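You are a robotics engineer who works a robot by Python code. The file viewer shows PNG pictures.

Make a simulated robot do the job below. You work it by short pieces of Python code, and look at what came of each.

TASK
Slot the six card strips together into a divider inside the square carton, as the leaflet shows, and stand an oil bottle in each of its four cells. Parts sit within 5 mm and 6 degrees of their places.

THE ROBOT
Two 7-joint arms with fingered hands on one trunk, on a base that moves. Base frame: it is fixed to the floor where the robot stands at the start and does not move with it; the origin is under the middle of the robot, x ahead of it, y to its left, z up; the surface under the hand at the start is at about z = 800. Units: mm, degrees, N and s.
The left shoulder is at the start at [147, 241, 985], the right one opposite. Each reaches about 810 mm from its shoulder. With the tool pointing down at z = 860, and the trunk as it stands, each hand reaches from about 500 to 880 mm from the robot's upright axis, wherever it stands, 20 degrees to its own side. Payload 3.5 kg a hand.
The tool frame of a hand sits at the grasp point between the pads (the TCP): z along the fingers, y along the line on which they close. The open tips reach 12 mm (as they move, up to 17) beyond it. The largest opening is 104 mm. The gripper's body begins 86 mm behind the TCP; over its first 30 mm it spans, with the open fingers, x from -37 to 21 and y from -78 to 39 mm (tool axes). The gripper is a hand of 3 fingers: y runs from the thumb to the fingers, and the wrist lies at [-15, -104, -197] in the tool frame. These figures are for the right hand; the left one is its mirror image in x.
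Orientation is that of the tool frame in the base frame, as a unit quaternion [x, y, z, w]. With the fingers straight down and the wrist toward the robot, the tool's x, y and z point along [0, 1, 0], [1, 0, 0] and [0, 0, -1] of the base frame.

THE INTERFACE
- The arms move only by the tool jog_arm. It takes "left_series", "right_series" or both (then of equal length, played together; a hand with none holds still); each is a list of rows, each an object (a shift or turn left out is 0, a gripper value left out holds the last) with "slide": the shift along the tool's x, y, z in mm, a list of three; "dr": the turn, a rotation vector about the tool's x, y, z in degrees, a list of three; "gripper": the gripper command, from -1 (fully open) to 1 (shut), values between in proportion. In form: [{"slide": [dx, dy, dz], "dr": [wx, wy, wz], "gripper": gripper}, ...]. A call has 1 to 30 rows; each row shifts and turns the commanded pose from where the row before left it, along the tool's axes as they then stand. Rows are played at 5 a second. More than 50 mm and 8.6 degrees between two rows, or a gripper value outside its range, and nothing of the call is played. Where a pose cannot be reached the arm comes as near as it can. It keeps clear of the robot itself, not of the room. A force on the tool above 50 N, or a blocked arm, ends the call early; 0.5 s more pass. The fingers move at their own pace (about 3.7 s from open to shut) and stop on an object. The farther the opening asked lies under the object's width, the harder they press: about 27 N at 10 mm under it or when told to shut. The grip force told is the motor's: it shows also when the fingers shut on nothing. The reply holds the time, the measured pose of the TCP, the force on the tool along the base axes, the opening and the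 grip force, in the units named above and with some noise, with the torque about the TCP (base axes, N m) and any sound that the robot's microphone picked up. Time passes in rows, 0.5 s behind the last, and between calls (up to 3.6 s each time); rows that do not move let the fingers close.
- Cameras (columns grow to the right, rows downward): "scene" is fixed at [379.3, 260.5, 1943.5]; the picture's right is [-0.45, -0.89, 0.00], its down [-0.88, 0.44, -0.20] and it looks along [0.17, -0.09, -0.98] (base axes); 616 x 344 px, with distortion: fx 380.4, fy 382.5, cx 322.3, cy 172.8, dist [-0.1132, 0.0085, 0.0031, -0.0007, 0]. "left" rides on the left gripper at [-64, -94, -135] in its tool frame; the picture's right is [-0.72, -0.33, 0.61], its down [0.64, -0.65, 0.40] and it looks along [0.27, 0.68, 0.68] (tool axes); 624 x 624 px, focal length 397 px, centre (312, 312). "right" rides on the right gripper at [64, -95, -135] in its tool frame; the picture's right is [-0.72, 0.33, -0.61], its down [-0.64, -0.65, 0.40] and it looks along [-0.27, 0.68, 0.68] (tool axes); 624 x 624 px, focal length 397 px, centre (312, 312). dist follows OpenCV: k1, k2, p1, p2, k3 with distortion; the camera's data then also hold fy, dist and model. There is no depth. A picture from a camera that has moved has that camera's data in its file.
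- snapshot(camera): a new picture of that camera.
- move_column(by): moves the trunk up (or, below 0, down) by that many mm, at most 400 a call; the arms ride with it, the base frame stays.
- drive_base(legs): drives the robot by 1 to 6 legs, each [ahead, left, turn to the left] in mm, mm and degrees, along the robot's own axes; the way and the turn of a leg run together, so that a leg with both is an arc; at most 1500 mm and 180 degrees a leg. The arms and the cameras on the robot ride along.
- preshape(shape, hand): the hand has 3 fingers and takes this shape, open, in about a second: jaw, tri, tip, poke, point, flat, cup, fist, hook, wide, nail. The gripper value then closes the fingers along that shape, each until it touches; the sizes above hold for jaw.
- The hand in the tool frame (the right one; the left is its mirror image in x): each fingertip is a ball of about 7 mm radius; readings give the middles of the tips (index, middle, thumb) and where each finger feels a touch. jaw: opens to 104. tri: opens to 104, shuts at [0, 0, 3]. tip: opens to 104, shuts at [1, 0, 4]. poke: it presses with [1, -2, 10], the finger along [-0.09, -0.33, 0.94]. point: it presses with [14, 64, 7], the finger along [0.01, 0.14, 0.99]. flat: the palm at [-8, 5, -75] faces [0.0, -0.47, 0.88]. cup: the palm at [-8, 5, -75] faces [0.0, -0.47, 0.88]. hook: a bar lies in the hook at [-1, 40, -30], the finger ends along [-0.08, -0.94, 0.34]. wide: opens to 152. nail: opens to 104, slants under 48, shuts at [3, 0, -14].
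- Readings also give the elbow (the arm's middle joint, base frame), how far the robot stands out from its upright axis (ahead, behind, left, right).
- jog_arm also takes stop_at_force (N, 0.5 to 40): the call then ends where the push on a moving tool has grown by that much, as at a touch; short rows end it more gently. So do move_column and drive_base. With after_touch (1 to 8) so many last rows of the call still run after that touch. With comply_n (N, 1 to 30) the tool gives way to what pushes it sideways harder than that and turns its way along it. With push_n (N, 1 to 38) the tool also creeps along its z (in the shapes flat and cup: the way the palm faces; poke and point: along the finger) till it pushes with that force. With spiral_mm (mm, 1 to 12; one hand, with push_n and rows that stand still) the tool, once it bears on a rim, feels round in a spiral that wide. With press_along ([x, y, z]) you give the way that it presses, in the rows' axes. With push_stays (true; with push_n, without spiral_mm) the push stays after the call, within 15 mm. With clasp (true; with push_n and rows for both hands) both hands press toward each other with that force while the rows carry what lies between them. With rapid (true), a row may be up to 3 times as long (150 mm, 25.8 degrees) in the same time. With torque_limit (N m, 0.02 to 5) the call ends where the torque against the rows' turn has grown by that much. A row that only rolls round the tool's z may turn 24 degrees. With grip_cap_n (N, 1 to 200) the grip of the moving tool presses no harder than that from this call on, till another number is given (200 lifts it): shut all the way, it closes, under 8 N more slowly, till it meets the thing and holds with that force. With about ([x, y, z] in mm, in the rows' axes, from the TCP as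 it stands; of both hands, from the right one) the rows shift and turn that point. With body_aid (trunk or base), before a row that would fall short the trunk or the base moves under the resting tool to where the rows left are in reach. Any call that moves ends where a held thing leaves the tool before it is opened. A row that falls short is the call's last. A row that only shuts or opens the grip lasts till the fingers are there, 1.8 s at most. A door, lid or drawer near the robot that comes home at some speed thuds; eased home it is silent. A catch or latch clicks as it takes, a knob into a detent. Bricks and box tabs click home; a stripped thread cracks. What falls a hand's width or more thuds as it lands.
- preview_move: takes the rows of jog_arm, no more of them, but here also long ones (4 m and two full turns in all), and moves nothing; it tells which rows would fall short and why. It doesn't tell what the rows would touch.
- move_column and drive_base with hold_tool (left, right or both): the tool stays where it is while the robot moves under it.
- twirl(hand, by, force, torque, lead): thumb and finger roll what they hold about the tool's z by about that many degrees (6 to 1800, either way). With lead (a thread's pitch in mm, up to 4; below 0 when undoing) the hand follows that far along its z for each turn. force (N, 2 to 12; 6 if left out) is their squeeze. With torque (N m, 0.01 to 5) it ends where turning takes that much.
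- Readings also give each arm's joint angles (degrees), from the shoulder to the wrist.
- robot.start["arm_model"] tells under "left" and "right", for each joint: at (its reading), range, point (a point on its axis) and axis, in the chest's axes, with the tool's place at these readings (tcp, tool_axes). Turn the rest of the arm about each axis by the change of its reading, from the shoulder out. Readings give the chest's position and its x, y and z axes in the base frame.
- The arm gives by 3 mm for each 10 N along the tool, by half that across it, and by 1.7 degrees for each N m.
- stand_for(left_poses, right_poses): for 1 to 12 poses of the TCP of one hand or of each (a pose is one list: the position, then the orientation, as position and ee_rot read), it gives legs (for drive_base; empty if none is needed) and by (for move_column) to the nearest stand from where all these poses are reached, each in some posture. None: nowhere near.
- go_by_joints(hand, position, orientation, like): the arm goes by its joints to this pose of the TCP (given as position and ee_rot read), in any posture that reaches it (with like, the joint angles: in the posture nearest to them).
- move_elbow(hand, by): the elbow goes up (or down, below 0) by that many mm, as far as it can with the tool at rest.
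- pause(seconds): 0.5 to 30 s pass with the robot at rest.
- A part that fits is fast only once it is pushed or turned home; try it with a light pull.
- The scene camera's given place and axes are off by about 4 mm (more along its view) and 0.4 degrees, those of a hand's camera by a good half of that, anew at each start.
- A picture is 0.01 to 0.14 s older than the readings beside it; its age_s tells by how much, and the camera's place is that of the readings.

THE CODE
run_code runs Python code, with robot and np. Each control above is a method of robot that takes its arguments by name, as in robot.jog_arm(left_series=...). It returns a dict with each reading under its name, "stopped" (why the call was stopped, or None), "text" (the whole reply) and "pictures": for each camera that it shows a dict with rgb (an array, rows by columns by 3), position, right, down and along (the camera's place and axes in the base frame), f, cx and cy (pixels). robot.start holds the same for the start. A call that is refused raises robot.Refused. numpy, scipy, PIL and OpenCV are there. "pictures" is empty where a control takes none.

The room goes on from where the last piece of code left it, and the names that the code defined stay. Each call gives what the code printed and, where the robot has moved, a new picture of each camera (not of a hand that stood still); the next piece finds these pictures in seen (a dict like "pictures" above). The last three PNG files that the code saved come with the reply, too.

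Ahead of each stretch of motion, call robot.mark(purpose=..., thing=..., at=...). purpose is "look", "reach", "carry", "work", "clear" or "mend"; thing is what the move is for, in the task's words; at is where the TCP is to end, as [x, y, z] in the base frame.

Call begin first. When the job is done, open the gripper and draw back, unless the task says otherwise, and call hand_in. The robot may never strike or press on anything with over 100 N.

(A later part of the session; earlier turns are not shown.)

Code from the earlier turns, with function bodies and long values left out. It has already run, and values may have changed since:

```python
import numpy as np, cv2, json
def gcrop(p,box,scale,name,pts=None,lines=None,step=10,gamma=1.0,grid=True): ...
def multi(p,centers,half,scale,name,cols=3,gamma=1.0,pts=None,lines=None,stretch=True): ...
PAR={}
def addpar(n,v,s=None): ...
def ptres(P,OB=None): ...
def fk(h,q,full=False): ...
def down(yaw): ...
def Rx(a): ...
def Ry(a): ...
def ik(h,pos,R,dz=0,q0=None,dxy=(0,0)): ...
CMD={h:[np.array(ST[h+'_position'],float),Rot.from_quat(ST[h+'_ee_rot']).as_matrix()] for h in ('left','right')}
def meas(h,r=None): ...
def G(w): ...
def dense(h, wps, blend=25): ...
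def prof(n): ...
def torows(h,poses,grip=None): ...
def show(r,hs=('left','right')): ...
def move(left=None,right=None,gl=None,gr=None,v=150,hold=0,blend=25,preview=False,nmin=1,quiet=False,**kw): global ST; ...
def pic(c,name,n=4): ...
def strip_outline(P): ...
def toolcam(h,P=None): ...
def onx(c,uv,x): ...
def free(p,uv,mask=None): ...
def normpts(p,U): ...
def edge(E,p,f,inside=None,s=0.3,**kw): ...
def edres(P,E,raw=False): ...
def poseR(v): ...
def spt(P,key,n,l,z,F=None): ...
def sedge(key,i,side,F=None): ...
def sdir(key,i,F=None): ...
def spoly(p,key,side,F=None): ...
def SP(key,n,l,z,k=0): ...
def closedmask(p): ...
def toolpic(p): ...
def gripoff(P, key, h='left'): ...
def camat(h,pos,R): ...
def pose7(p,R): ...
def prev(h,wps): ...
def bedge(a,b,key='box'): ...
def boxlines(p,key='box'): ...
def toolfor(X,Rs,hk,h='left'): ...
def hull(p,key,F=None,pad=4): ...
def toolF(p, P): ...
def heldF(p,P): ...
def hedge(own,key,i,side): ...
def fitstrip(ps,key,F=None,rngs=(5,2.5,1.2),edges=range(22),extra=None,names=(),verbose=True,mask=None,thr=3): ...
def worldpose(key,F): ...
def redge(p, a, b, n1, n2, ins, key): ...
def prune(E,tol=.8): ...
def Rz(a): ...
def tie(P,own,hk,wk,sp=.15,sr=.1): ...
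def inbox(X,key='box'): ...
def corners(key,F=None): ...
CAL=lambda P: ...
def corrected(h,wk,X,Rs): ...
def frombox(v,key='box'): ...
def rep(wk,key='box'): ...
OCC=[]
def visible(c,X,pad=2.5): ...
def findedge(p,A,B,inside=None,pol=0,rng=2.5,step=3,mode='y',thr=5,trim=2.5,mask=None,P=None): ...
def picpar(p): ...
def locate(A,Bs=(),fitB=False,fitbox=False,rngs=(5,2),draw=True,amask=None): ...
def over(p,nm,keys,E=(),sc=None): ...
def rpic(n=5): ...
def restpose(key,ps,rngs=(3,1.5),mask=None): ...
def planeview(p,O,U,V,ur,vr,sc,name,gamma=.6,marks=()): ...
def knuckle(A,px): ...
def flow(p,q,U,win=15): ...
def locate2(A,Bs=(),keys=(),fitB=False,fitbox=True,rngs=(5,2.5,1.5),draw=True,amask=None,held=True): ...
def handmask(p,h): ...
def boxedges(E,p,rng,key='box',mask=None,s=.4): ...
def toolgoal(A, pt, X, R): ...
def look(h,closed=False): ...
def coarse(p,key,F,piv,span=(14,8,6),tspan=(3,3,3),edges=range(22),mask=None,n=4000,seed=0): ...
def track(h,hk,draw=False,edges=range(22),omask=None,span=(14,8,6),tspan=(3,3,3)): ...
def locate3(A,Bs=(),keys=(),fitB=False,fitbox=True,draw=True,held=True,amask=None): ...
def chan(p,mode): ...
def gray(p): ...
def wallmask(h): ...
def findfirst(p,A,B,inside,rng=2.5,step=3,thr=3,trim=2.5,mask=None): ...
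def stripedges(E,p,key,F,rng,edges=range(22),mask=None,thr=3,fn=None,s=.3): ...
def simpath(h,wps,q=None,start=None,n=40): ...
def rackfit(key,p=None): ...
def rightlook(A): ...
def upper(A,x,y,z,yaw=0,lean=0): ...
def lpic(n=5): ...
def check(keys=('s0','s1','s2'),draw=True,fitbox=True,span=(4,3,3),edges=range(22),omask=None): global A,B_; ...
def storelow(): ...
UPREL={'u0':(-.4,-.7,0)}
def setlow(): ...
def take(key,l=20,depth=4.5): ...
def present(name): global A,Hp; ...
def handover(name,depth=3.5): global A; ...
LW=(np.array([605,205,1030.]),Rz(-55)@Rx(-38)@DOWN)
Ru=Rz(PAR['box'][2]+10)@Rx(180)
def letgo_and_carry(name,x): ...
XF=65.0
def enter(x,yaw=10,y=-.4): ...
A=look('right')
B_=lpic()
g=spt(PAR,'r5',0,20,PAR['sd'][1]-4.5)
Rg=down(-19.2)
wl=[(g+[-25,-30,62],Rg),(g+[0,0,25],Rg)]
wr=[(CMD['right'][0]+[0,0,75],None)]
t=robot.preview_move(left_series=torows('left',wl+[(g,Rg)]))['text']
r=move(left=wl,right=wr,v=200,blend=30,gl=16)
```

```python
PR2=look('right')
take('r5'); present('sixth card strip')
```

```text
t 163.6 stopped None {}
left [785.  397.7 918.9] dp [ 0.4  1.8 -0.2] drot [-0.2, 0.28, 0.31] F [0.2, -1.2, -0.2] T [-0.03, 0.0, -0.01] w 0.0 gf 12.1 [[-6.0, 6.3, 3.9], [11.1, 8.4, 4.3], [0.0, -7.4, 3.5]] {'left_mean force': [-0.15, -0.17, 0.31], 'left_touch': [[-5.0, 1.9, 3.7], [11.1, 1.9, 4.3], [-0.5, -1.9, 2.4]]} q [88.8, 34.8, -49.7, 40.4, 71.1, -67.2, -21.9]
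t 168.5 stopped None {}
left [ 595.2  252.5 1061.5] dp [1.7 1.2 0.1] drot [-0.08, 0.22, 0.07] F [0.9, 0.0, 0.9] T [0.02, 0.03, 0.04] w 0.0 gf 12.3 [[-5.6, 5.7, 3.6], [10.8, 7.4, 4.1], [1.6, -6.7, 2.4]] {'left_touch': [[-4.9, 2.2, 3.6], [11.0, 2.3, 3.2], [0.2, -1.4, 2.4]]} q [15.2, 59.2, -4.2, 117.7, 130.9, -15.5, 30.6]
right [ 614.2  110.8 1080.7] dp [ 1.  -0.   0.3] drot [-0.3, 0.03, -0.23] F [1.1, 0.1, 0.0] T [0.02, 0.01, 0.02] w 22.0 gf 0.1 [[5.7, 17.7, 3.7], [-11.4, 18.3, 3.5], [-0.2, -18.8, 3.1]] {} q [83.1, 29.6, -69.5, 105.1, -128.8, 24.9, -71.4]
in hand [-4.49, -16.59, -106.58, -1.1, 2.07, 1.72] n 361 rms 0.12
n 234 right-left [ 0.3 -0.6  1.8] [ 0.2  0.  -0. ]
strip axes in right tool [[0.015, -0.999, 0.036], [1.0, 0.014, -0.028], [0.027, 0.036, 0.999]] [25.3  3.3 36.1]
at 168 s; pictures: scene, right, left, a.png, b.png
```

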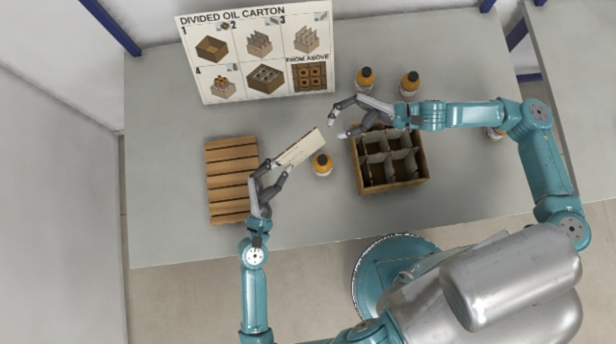

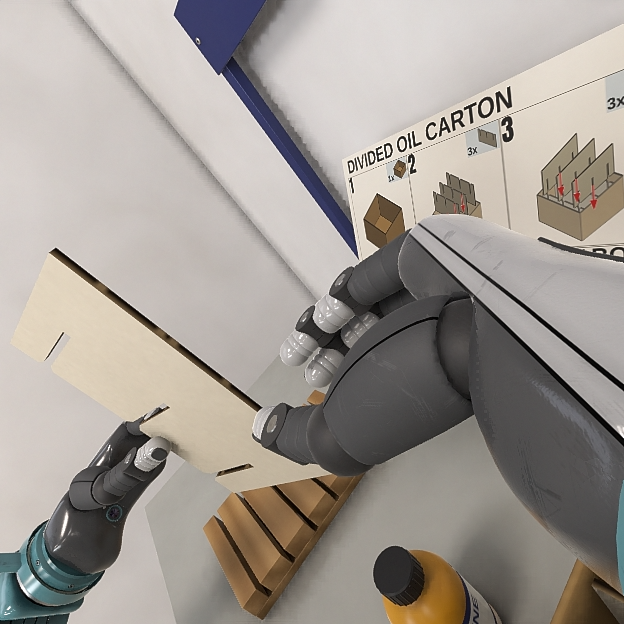

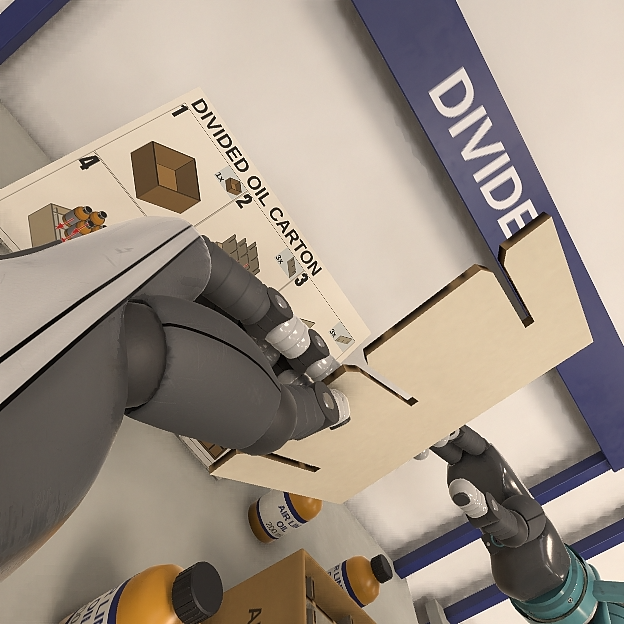

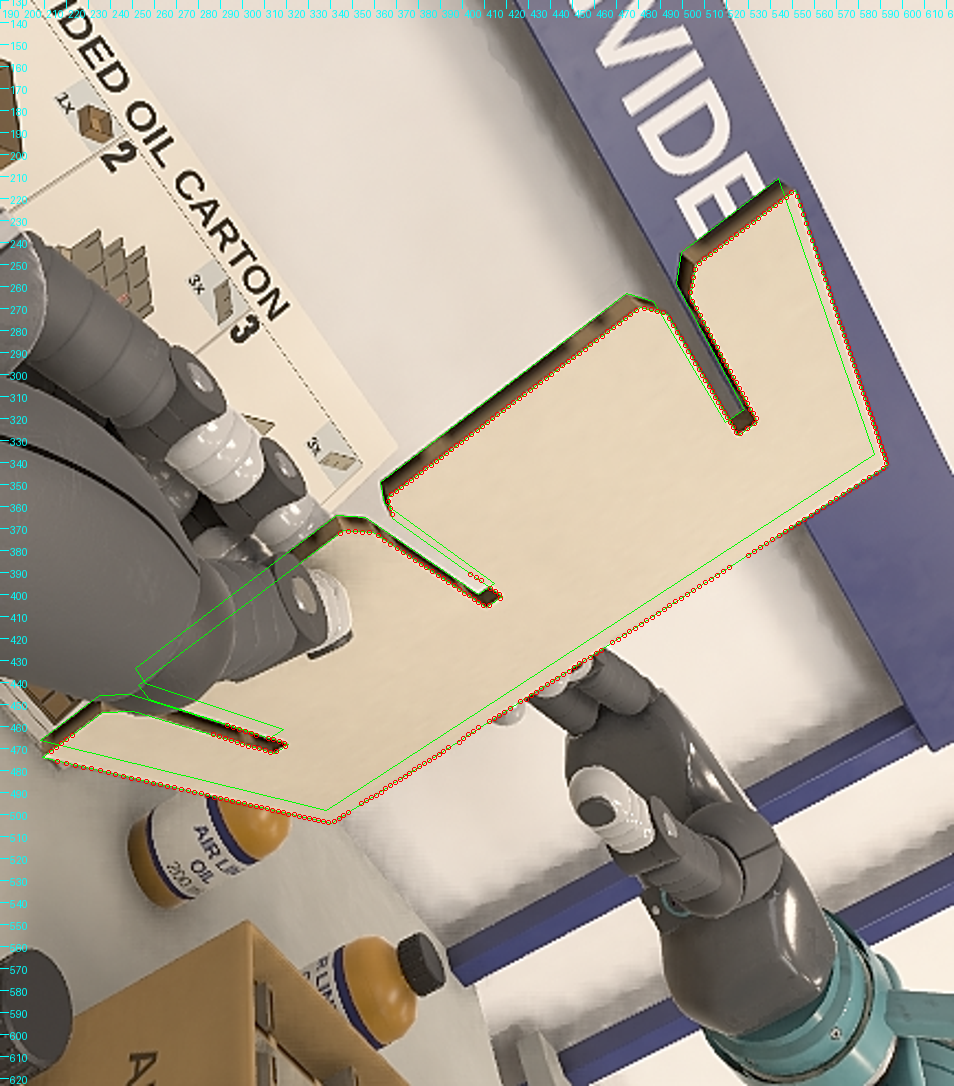

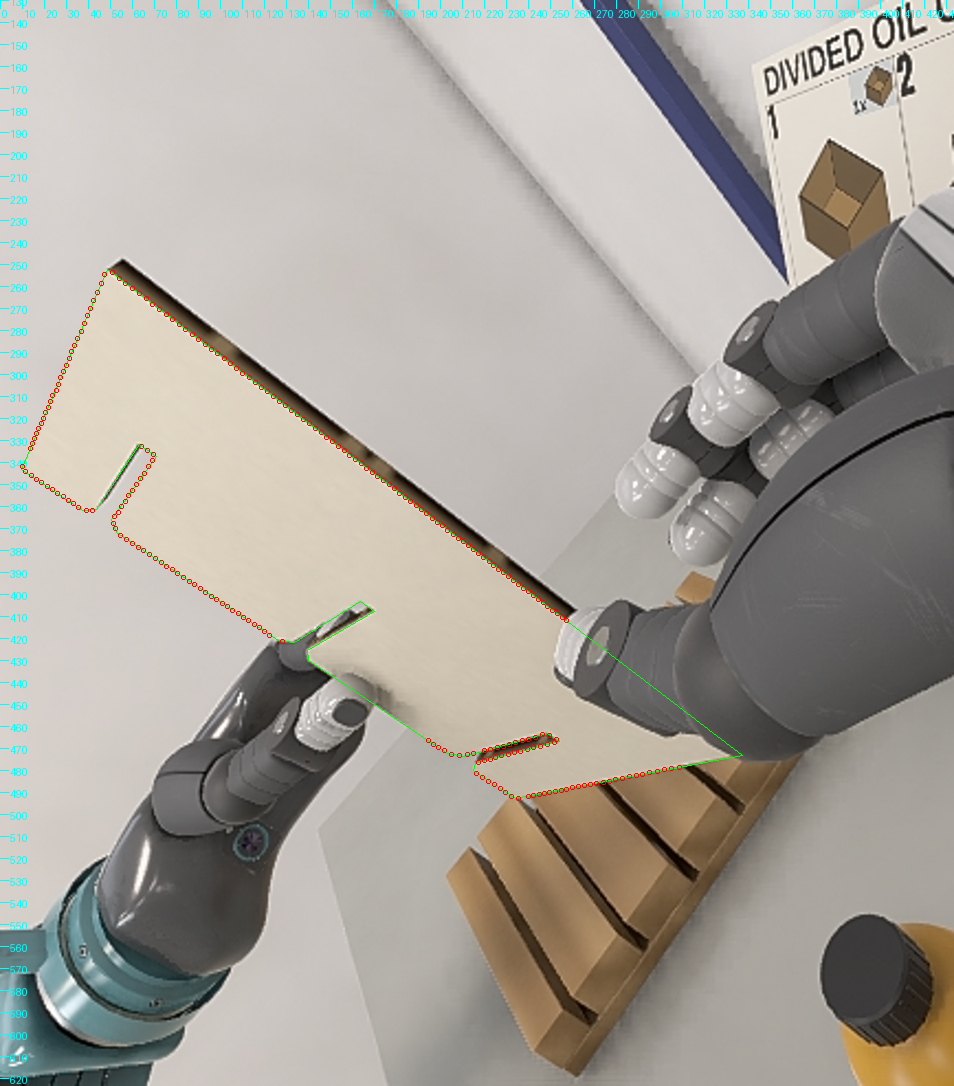

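```python
import inspect
handover('sixth card strip')
print(np.round(PAR[A['hk']],1))
```

```text
t 171.6 stopped None {}
right [ 611.   150.5 1071.6] dp [ 0.1 -0.1 -1.2] drot [-0.0, -0.04, -0.07] F [0.1, 1.3, 0.4] T [-0.02, 0.03, 0.0] w 0.3 gf 12.0 [[5.3, 5.3, 3.4], [-11.6, 6.2, 3.6], [-0.7, -7.1, 2.2]] {'right_mean force': [0.01, -0.14, 0.09], 'right_touch': [[6.0, 1.8, 2.8], [-11.7, 1.7, 3.8], [0.4, -1.8, 2.5]]} q [77.0, 21.3, -65.6, 102.5, -139.9, 27.4, -67.7]
in hand [1.04, 24.99, 4.23, 0.1, 2.1, 180.18] n 316 rms 0.14
[  1.   25.    4.2   0.1   2.1 180.2]
at 172 s; pictures: scene, right
```

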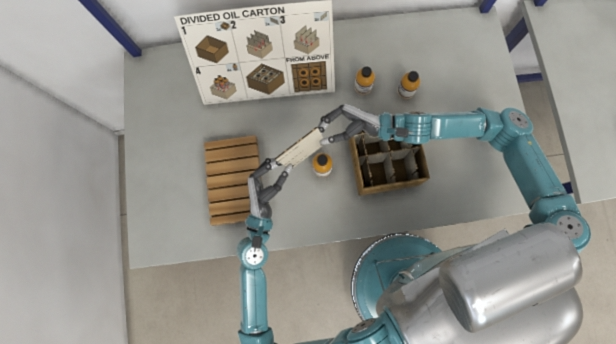

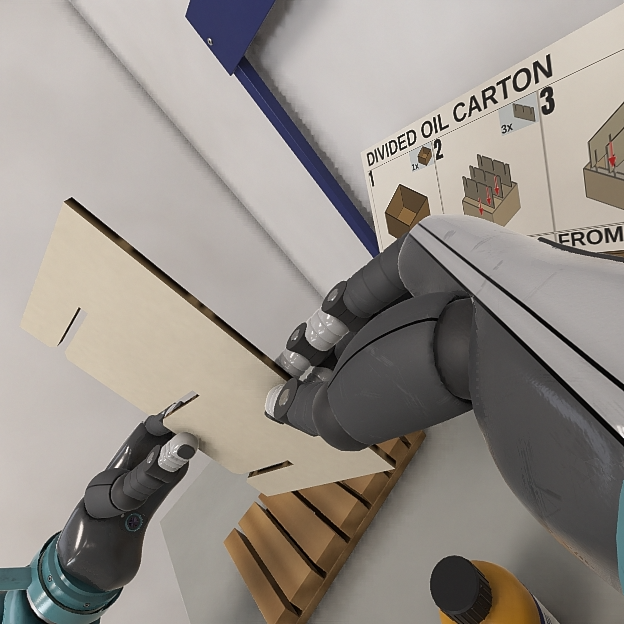

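```python
XN=-65.7
print(np.round(Ru,3), LW)
hk=letgo_and_carry('sixth card strip',XN)
A=track('right',hk); LB=B_=look('left'); setlow(); locate3(A,[B_],[],fitB=True,fitbox=False)
```

```text
[[ 1.  -0.1 -0. ]
 [-0.1 -1.  -0. ]
 [ 0.   0.  -1. ]] (array([ 605.,  205., 1030.]), array([[ 0.6,  0.6, -0.5],
       [ 0.5, -0.8, -0.4],
       [-0.6,  0. , -0.8]]))
in hand [1.68, 25.22, 4.52, -1.51, 2.56, 180.85] n 329 rms 0.12
t 177.9 stopped None {}
left [ 605.6  207.1 1030.6] dp [0.6 2.1 0.6] drot [-0.16, 0.3, 0.24] F [-0.5, 0.2, -0.3] T [0.02, -0.01, -0.03] w 19.1 gf 0.0 [[-5.4, 15.8, 4.6], [11.1, 16.3, 4.4], [-0.7, -17.4, 3.2]] {} q [82.4, 35.0, -37.6, 68.6, 106.6, -98.9, -6.8]
right [ 469.2  -23.9 1043.6] dp [ 0.9  0.3 -0.3] drot [-0.07, 0.06, -0.28] F [0.6, 0.2, -0.8] T [-0.02, 0.01, 0.01] w 0.4 gf 11.7 [[5.2, 6.7, 4.7], [-11.3, 6.3, 4.4], [-0.3, -7.1, 3.0]] {'right_touch': [[5.6, 2.1, 3.9], [-10.1, 0.8, 2.8], [-0.3, -1.9, 3.2]]} q [131.7, 19.8, -88.8, 128.8, -96.7, 98.7, -66.8]
in hand [3.7, 25.09, 3.7, -5.46, 3.4, 178.66] n 332 rms 0.13
pic [-0.08, -0.41, -0.96, -0.09, 0.05, -0.0] box [535.12, -19.29, -17.81] rms 0.19 tool-cmd [ 0.1 -0.8  1.2] [-0.11, -0.1, -0.27]
w114 angles [5.69, 0.65, -2.12] corners [[-72.0, 88.0, 244.0], [-54.3, -88.9, 250.6], [-72.8, 83.8, 133.2], [-55.1, -93.1, 139.7]]
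at 178 s; pictures: scene, right, left, a.png, b.png
```

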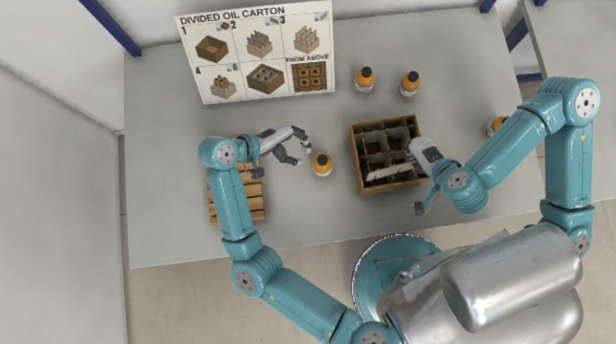

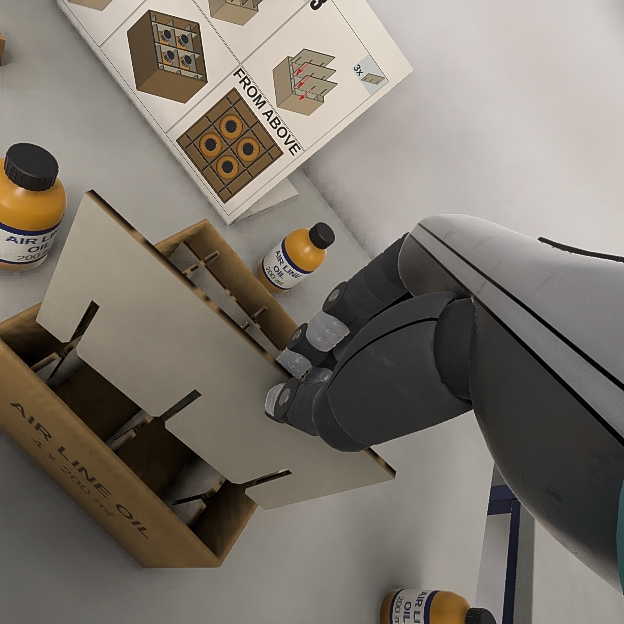

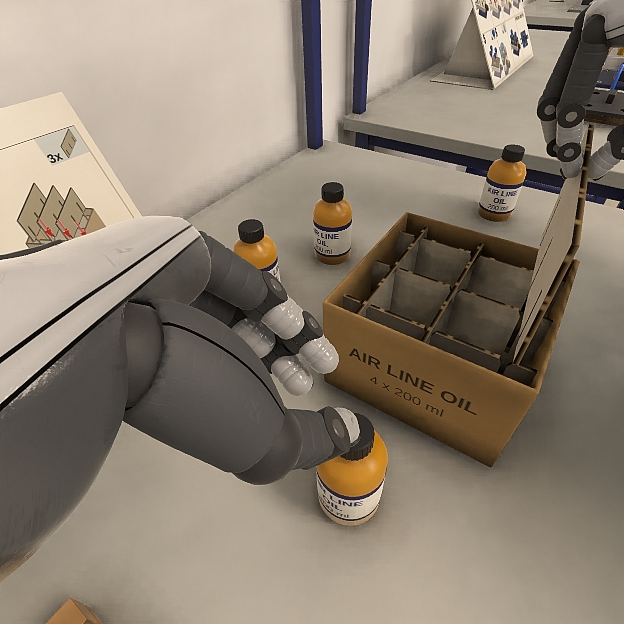

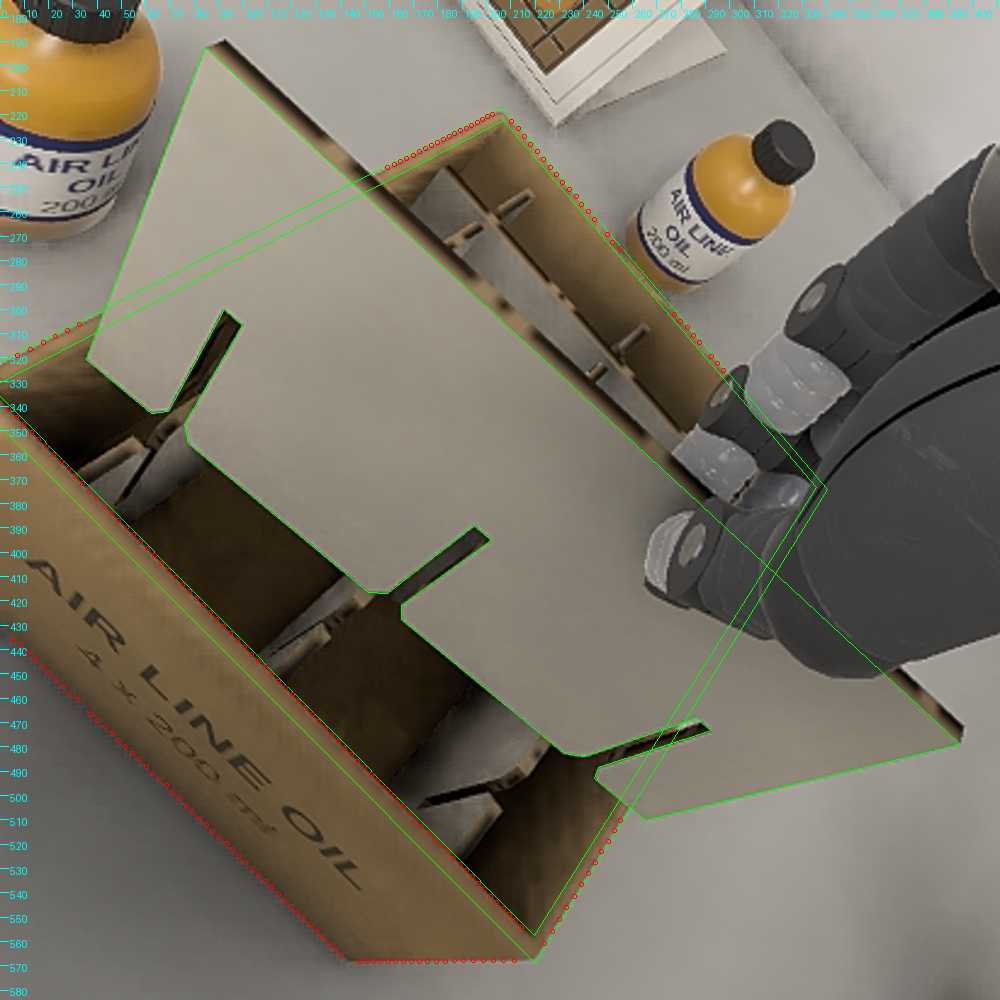

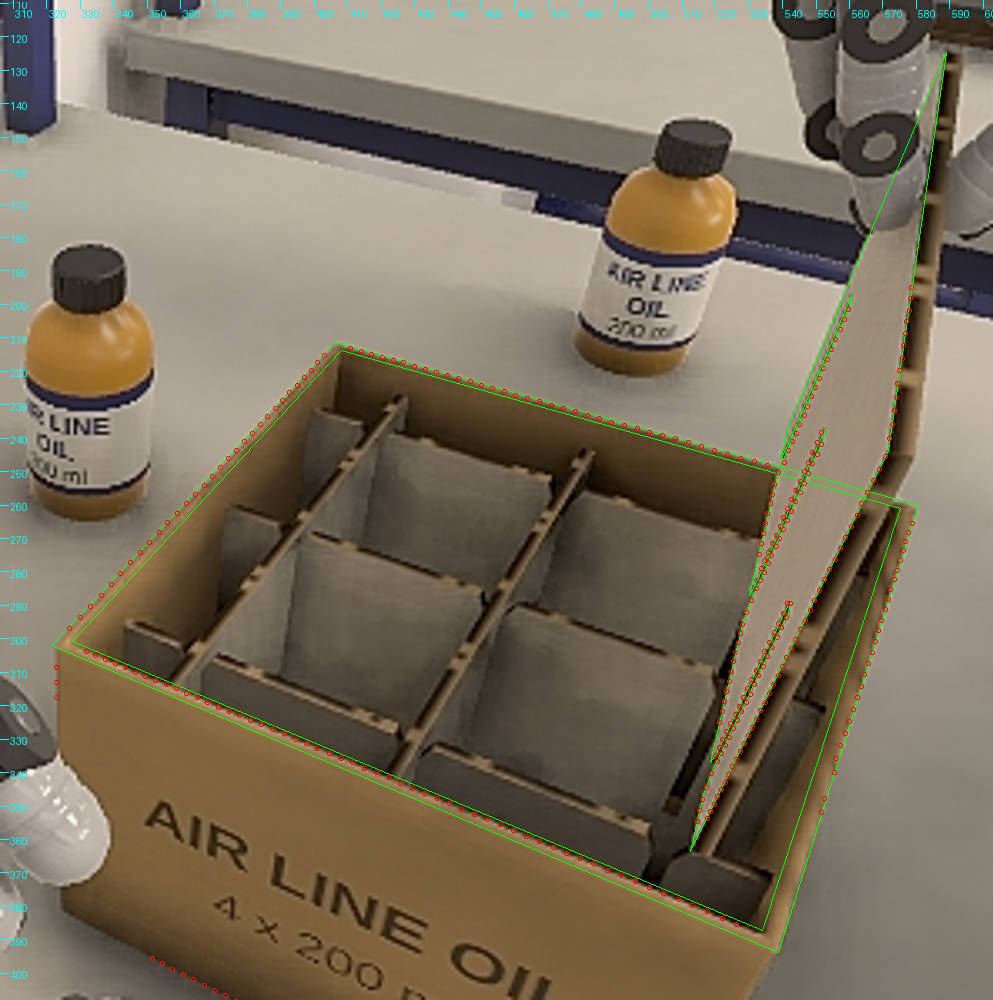

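```python
w=[upper(A,XN*.97,0,129.5,10),upper(A,XN*.97,0,120.5,10),upper(A,XN,-.4,119.2),upper(A,XN,-.4,20)]
t=robot.preview_move(right_series=torows('right',w))['text']; print(t)
assert t.startswith('every')
enter(XN)
```

```text
every row is in reach
right fingertips at the last pose, as now bent (base frame): [[473.0, -19.0, 922.0], [468.0, -34.0, 922.0], [458.0, -21.0, 922.0]]
t 179.7 stopped None {}
right [ 470.4  -23.6 1026. ] dp [ 0.7  0.2 -1.1] drot [-0.08, 0.02, -0.23] F [0.1, -0.2, 0.3] T [0.02, 0.01, -0.01] w 0.4 gf 11.9 [[5.2, 6.7, 4.7], [-11.3, 6.3, 4.4], [-0.3, -7.1, 3.0]] {'right_touch': [[6.2, 2.5, 2.8], [-9.5, 0.7, 2.8], [0.0, -1.3, 3.4]]} q [129.0, 22.4, -90.0, 132.8, -102.2, 95.3, -67.8]
in hand [3.72, 25.07, 3.71, -5.52, 3.42, 178.64] n 345 rms 0.15
pic [0.42, -0.16, -1.7, -0.08, 0.12, 0.01] box [535.12, -19.29, -17.81] rms 0.24 tool-cmd [ 0.1 -0.5  1.4] [-0.3, -0.0, -0.19]
w116 angles [10.06, 0.1, -0.21] corners [[-79.7, 87.9, 231.2], [-48.6, -87.2, 231.9], [-79.8, 87.5, 120.3], [-48.7, -87.7, 121.0]]
t 182.0 stopped None {}
right [ 463.9  -22.5 1023.8] dp [ 0.1  0.4 -1.8] drot [0.02, -0.09, 0.08] F [-0.2, -0.2, 0.2] T [0.0, 0.0, 0.0] w 0.8 gf 12.4 [[5.9, 6.9, 2.1], [-11.3, 6.3, 4.4], [-0.3, -7.1, 3.0]] {'right_touch': [[6.4, 1.7, 3.0], [-11.1, 1.0, 2.9], [-0.9, -2.5, 3.4]]} q [133.9, 17.5, -93.7, 131.0, -97.1, 96.6, -56.0]
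in hand [2.88, 24.94, 4.06, -3.65, 3.53, 179.13] n 343 rms 0.12
pic [-0.06, 0.45, -2.36, -0.03, -0.01, 0.09] box [534.83, -18.76, -17.75] rms 0.25 tool-cmd [-0.1  0.9  0.8] [-0.02, -0.04, 0.13]
w118 angles [2.05, -0.02, 0.63] corners [[-69.7, 89.1, 230.9], [-63.3, -88.6, 229.0], [-69.7, 90.3, 120.1], [-63.3, -87.4, 118.1]]
s0 angles [-0.03, 0.13, -0.07] corners [[-89.9, -0.7, 5.0], [88.0, -0.8, 4.8], [-89.7, -1.0, 115.9], [88.2, -1.1, 115.6]]
s1 angles [-0.44, -0.11, -0.04] corners [[-89.4, -65.6, 5.0], [88.5, -67.0, 4.9], [-89.3, -65.4, 115.9], [88.6, -66.8, 115.8]]
s2 angles [0.21, 0.11, 0.06] corners [[-90.1, 64.8, 3.6], [87.8, 65.4, 3.8], [-90.3, 64.6, 114.5], [87.6, 65.2, 114.7]]
at 182 s; pictures: scene, right, a.png, b.png
```

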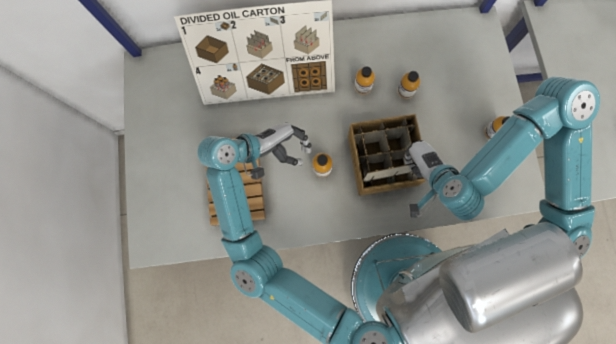

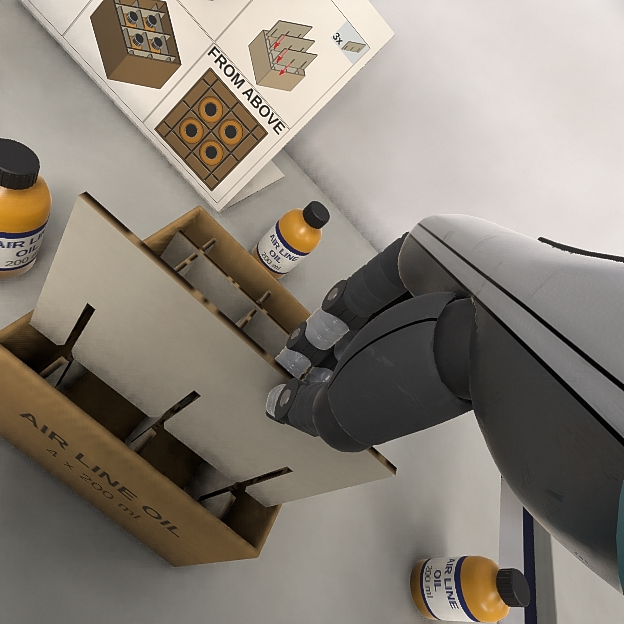

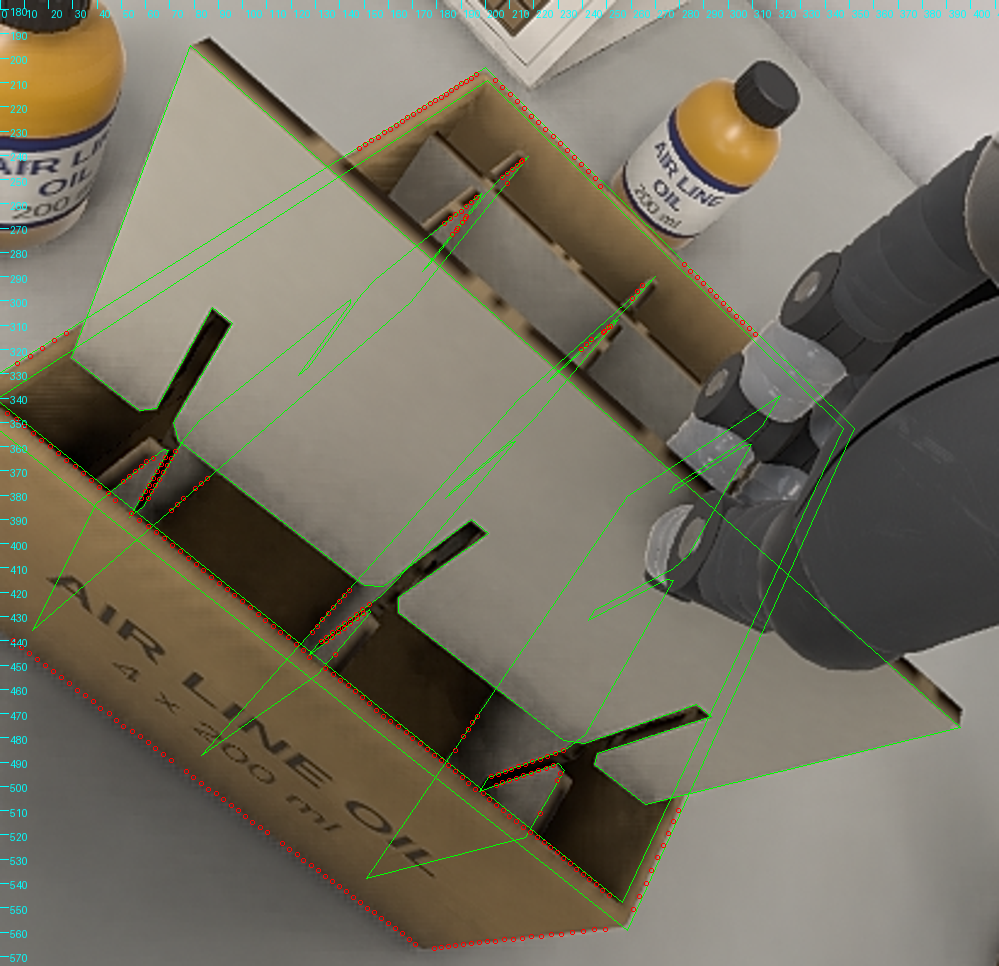

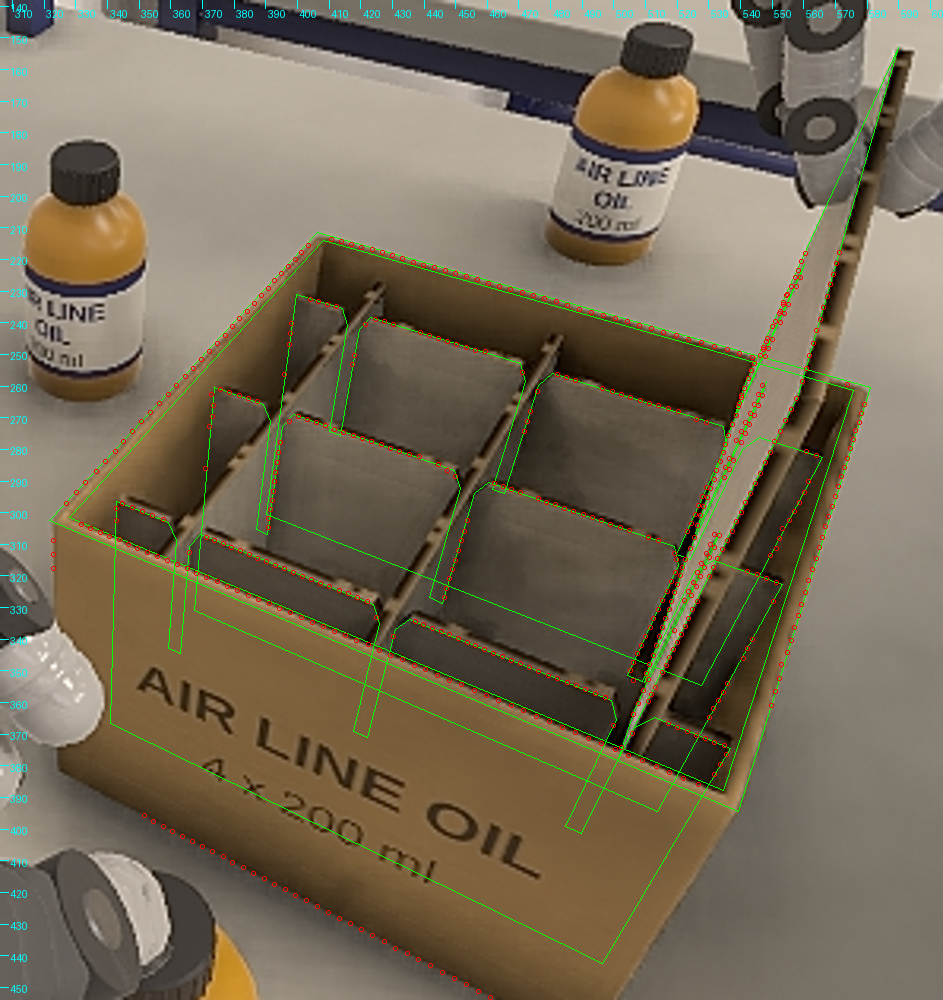

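```python
g=upper(A,XN,-.5,20)
robot.mark(purpose='work',thing='sixth card strip',at=g[0].tolist())
r=move(right=[upper(A,XN-.2,-.5,117.2)],v=20)
check(span=(6,3,3))
```

```text
t 183.0 stopped None {}
right [ 464.9  -22.  1022.8] dp [ 1.6  1.5 -1.2] drot [0.3, 0.0, 0.17] F [0.2, -1.3, 0.2] T [-0.04, -0.01, 0.01] w 0.8 gf 12.3 [[5.9, 6.9, 2.1], [-11.3, 6.3, 4.4], [-0.3, -7.1, 3.0]] {'right_touch': [[5.6, 2.2, 2.6], [-10.7, 0.7, 4.6], [-1.2, -1.5, 3.2]]} q [133.9, 16.5, -94.0, 130.2, -96.1, 97.7, -54.5]
in hand [2.93, 24.83, 4.37, -3.66, 3.42, 179.84] n 344 rms 0.14
pic [-0.09, 0.61, -0.56, -0.14, 0.08, 0.04] box [535.02, -19.03, -17.91] rms 0.26 tool-cmd [0.1 0.1 1.2] [0.2, 0.04, 0.12]
w120 angles [0.34, 0.13, 0.95] corners [[-66.3, 87.5, 230.4], [-65.2, -90.3, 227.4], [-66.6, 89.4, 119.5], [-65.5, -88.5, 116.6]]
s0 angles [0.29, -0.02, -0.01] corners [[-90.0, -1.1, 5.1], [87.9, -0.2, 5.1], [-90.0, -1.1, 116.0], [87.9, -0.2, 115.9]]
s1 angles [-0.28, -0.02, -0.09] corners [[-89.5, -65.6, 5.1], [88.4, -66.5, 4.8], [-89.3, -65.6, 116.0], [88.6, -66.5, 115.7]]
s2 angles [0.31, 0.08, -0.01] corners [[-90.7, 64.6, 3.5], [87.2, 65.5, 3.5], [-90.7, 64.4, 114.4], [87.2, 65.4, 114.4]]
at 183 s; pictures: scene, a.png, b.png
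```

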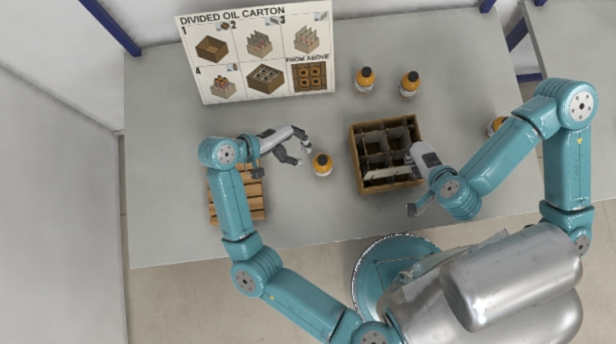

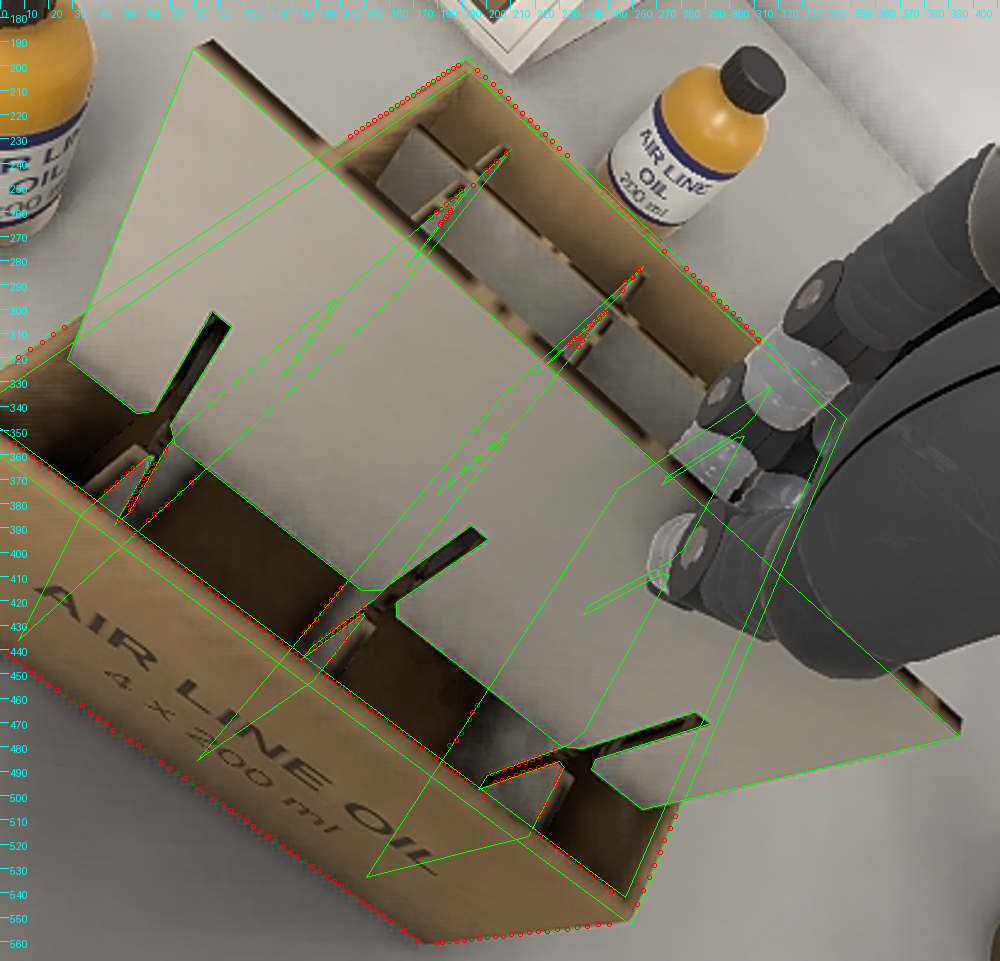

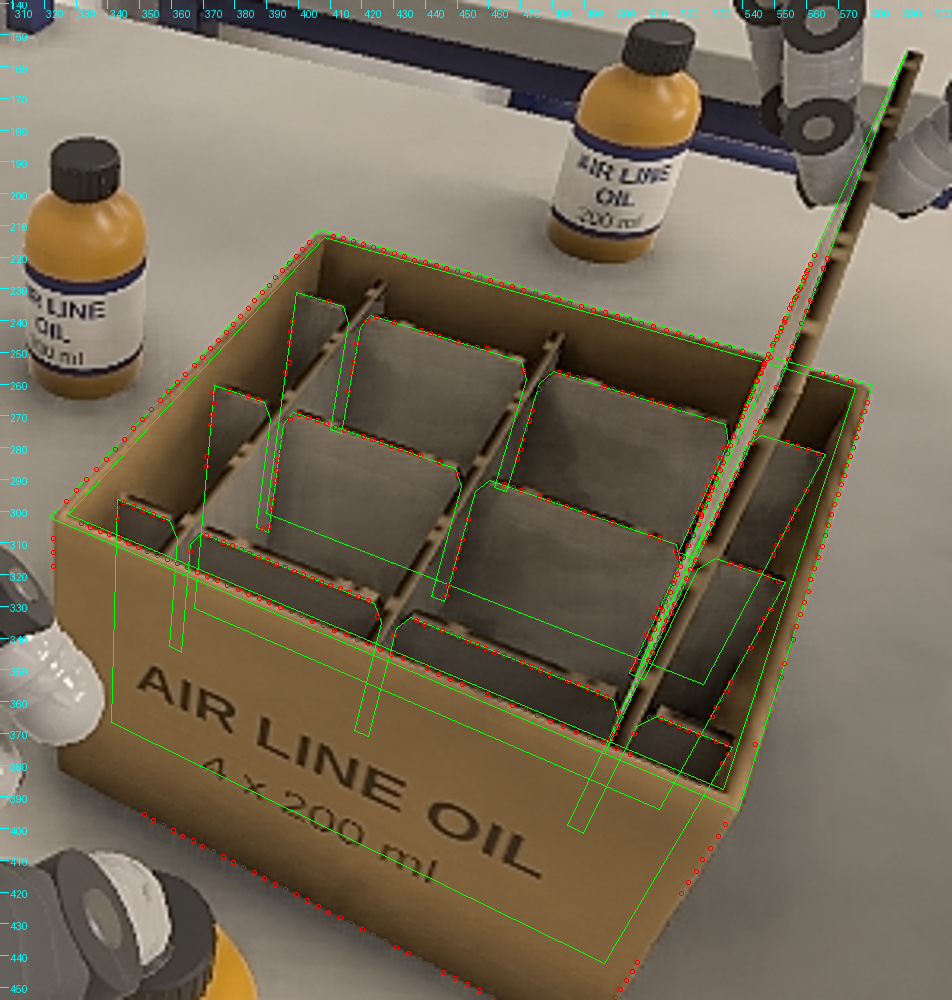

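```python
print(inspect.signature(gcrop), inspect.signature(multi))
B=lpic()
gcrop(B,(485,335,555,405),14,'a.png')
gcrop(A,(0,285,100,385),10,'b.png')
r=robot.pause(seconds=1.0); print({k:v for k,v in r.items() if 'force' in k})
```

```text
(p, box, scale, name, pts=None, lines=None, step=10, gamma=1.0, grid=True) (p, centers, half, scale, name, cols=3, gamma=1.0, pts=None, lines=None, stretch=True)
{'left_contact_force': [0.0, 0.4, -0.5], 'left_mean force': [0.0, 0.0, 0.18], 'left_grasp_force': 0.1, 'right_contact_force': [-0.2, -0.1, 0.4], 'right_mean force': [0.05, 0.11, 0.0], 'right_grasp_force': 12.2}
at 184 s; pictures: scene, a.png, b.png
```

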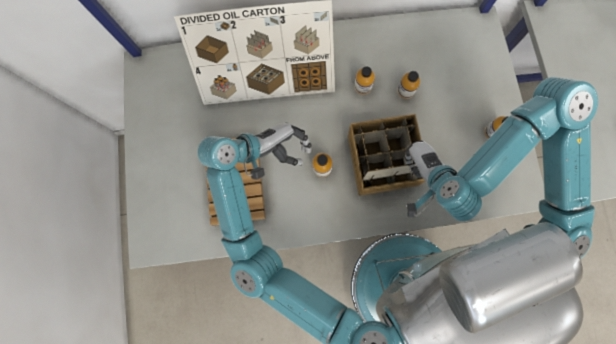

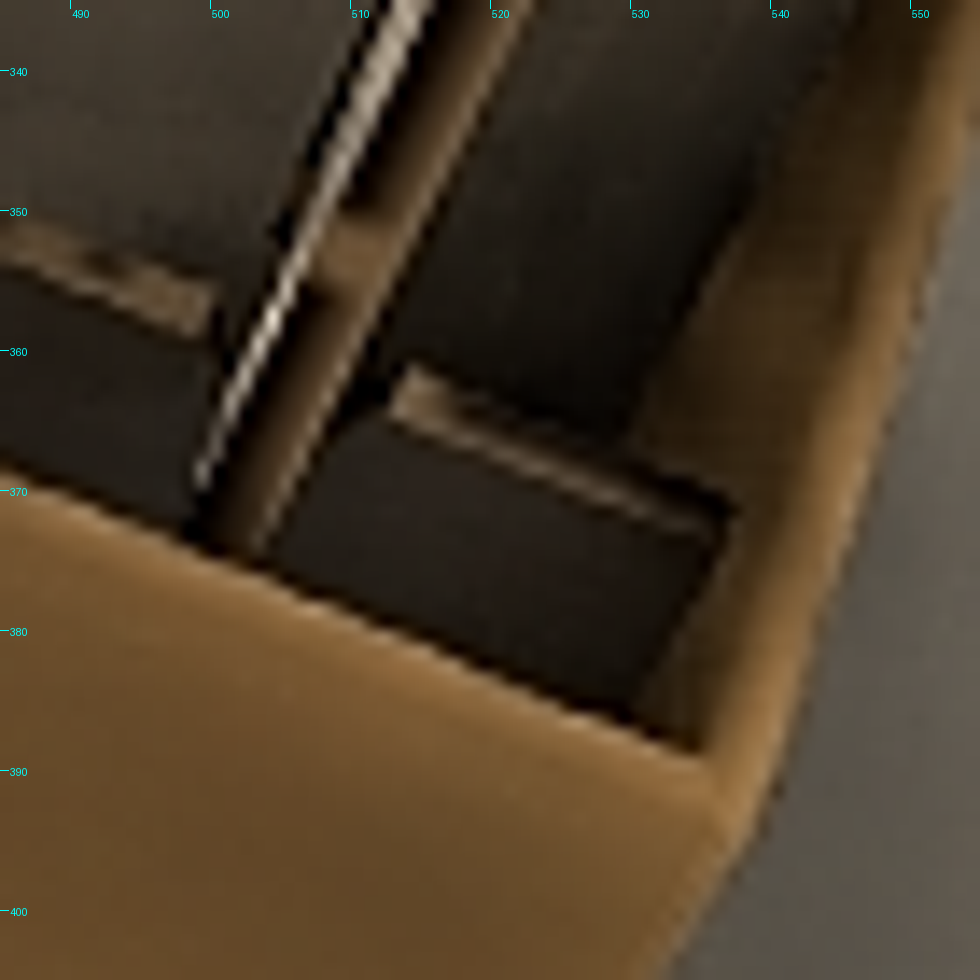

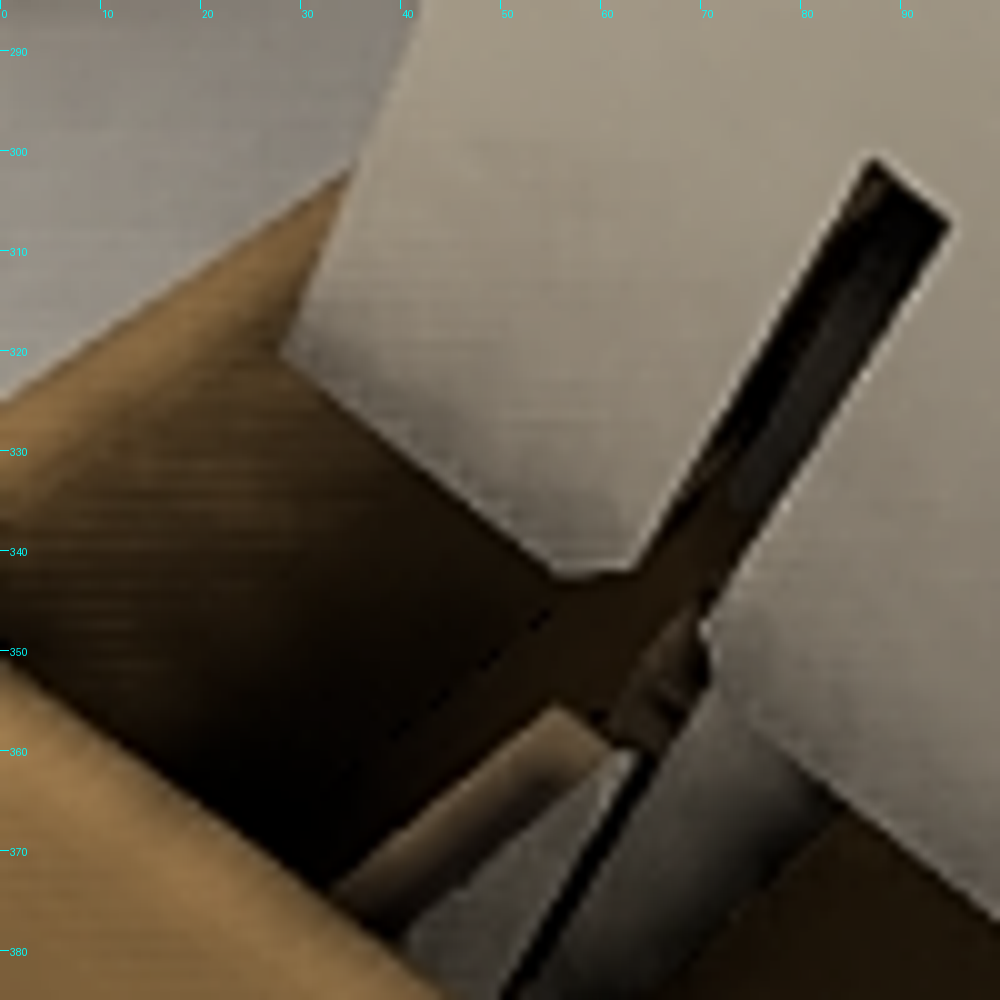

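```python
r=move(right=[upper(A,XN,-.9,116.5),upper(A,XN,-.9,80)],v=22,blend=2,stop_at_force=2.5,hold=2)
check(keys=(),span=(6,3,3),omask=wallmask('right'))
```

```text
t 187.1 stopped None {}
right [463.2 -22.3 985.4] dp [-0.1  0.8 -1. ] drot [0.05, -0.09, 0.15] F [0.0, -0.4, 0.3] T [-0.01, -0.01, -0.01] w 0.8 gf 11.8 [[5.9, 6.9, 2.1], [-11.3, 6.3, 4.4], [-0.3, -7.1, 3.0]] {'right_mean force': [-0.04, -0.15, -0.26], 'right_touch': [[6.6, 1.5, 3.0], [-11.5, 1.9, 3.3], [-1.0, -1.7, 3.1]]} q [130.3, 13.8, -98.6, 131.8, -101.1, 97.3, -49.8]
in hand [1.35, 23.65, 7.29, -2.55, 2.19, 180.23] n 110 rms 0.33
pic [-0.41, -0.57, -1.73, -0.36, 0.08, 0.26] box [535.11, -19.16, -18.11] rms 0.25 tool-cmd [0.  0.1 0.1] [0.09, -0.03, -0.26]
w123 angles [0.08, -0.3, -0.51] corners [[-66.3, 87.8, 191.4], [-66.1, -90.1, 193.0], [-65.7, 86.9, 80.5], [-65.5, -91.0, 82.1]]
at 187 s; pictures: scene, right, a.png, b.png
```

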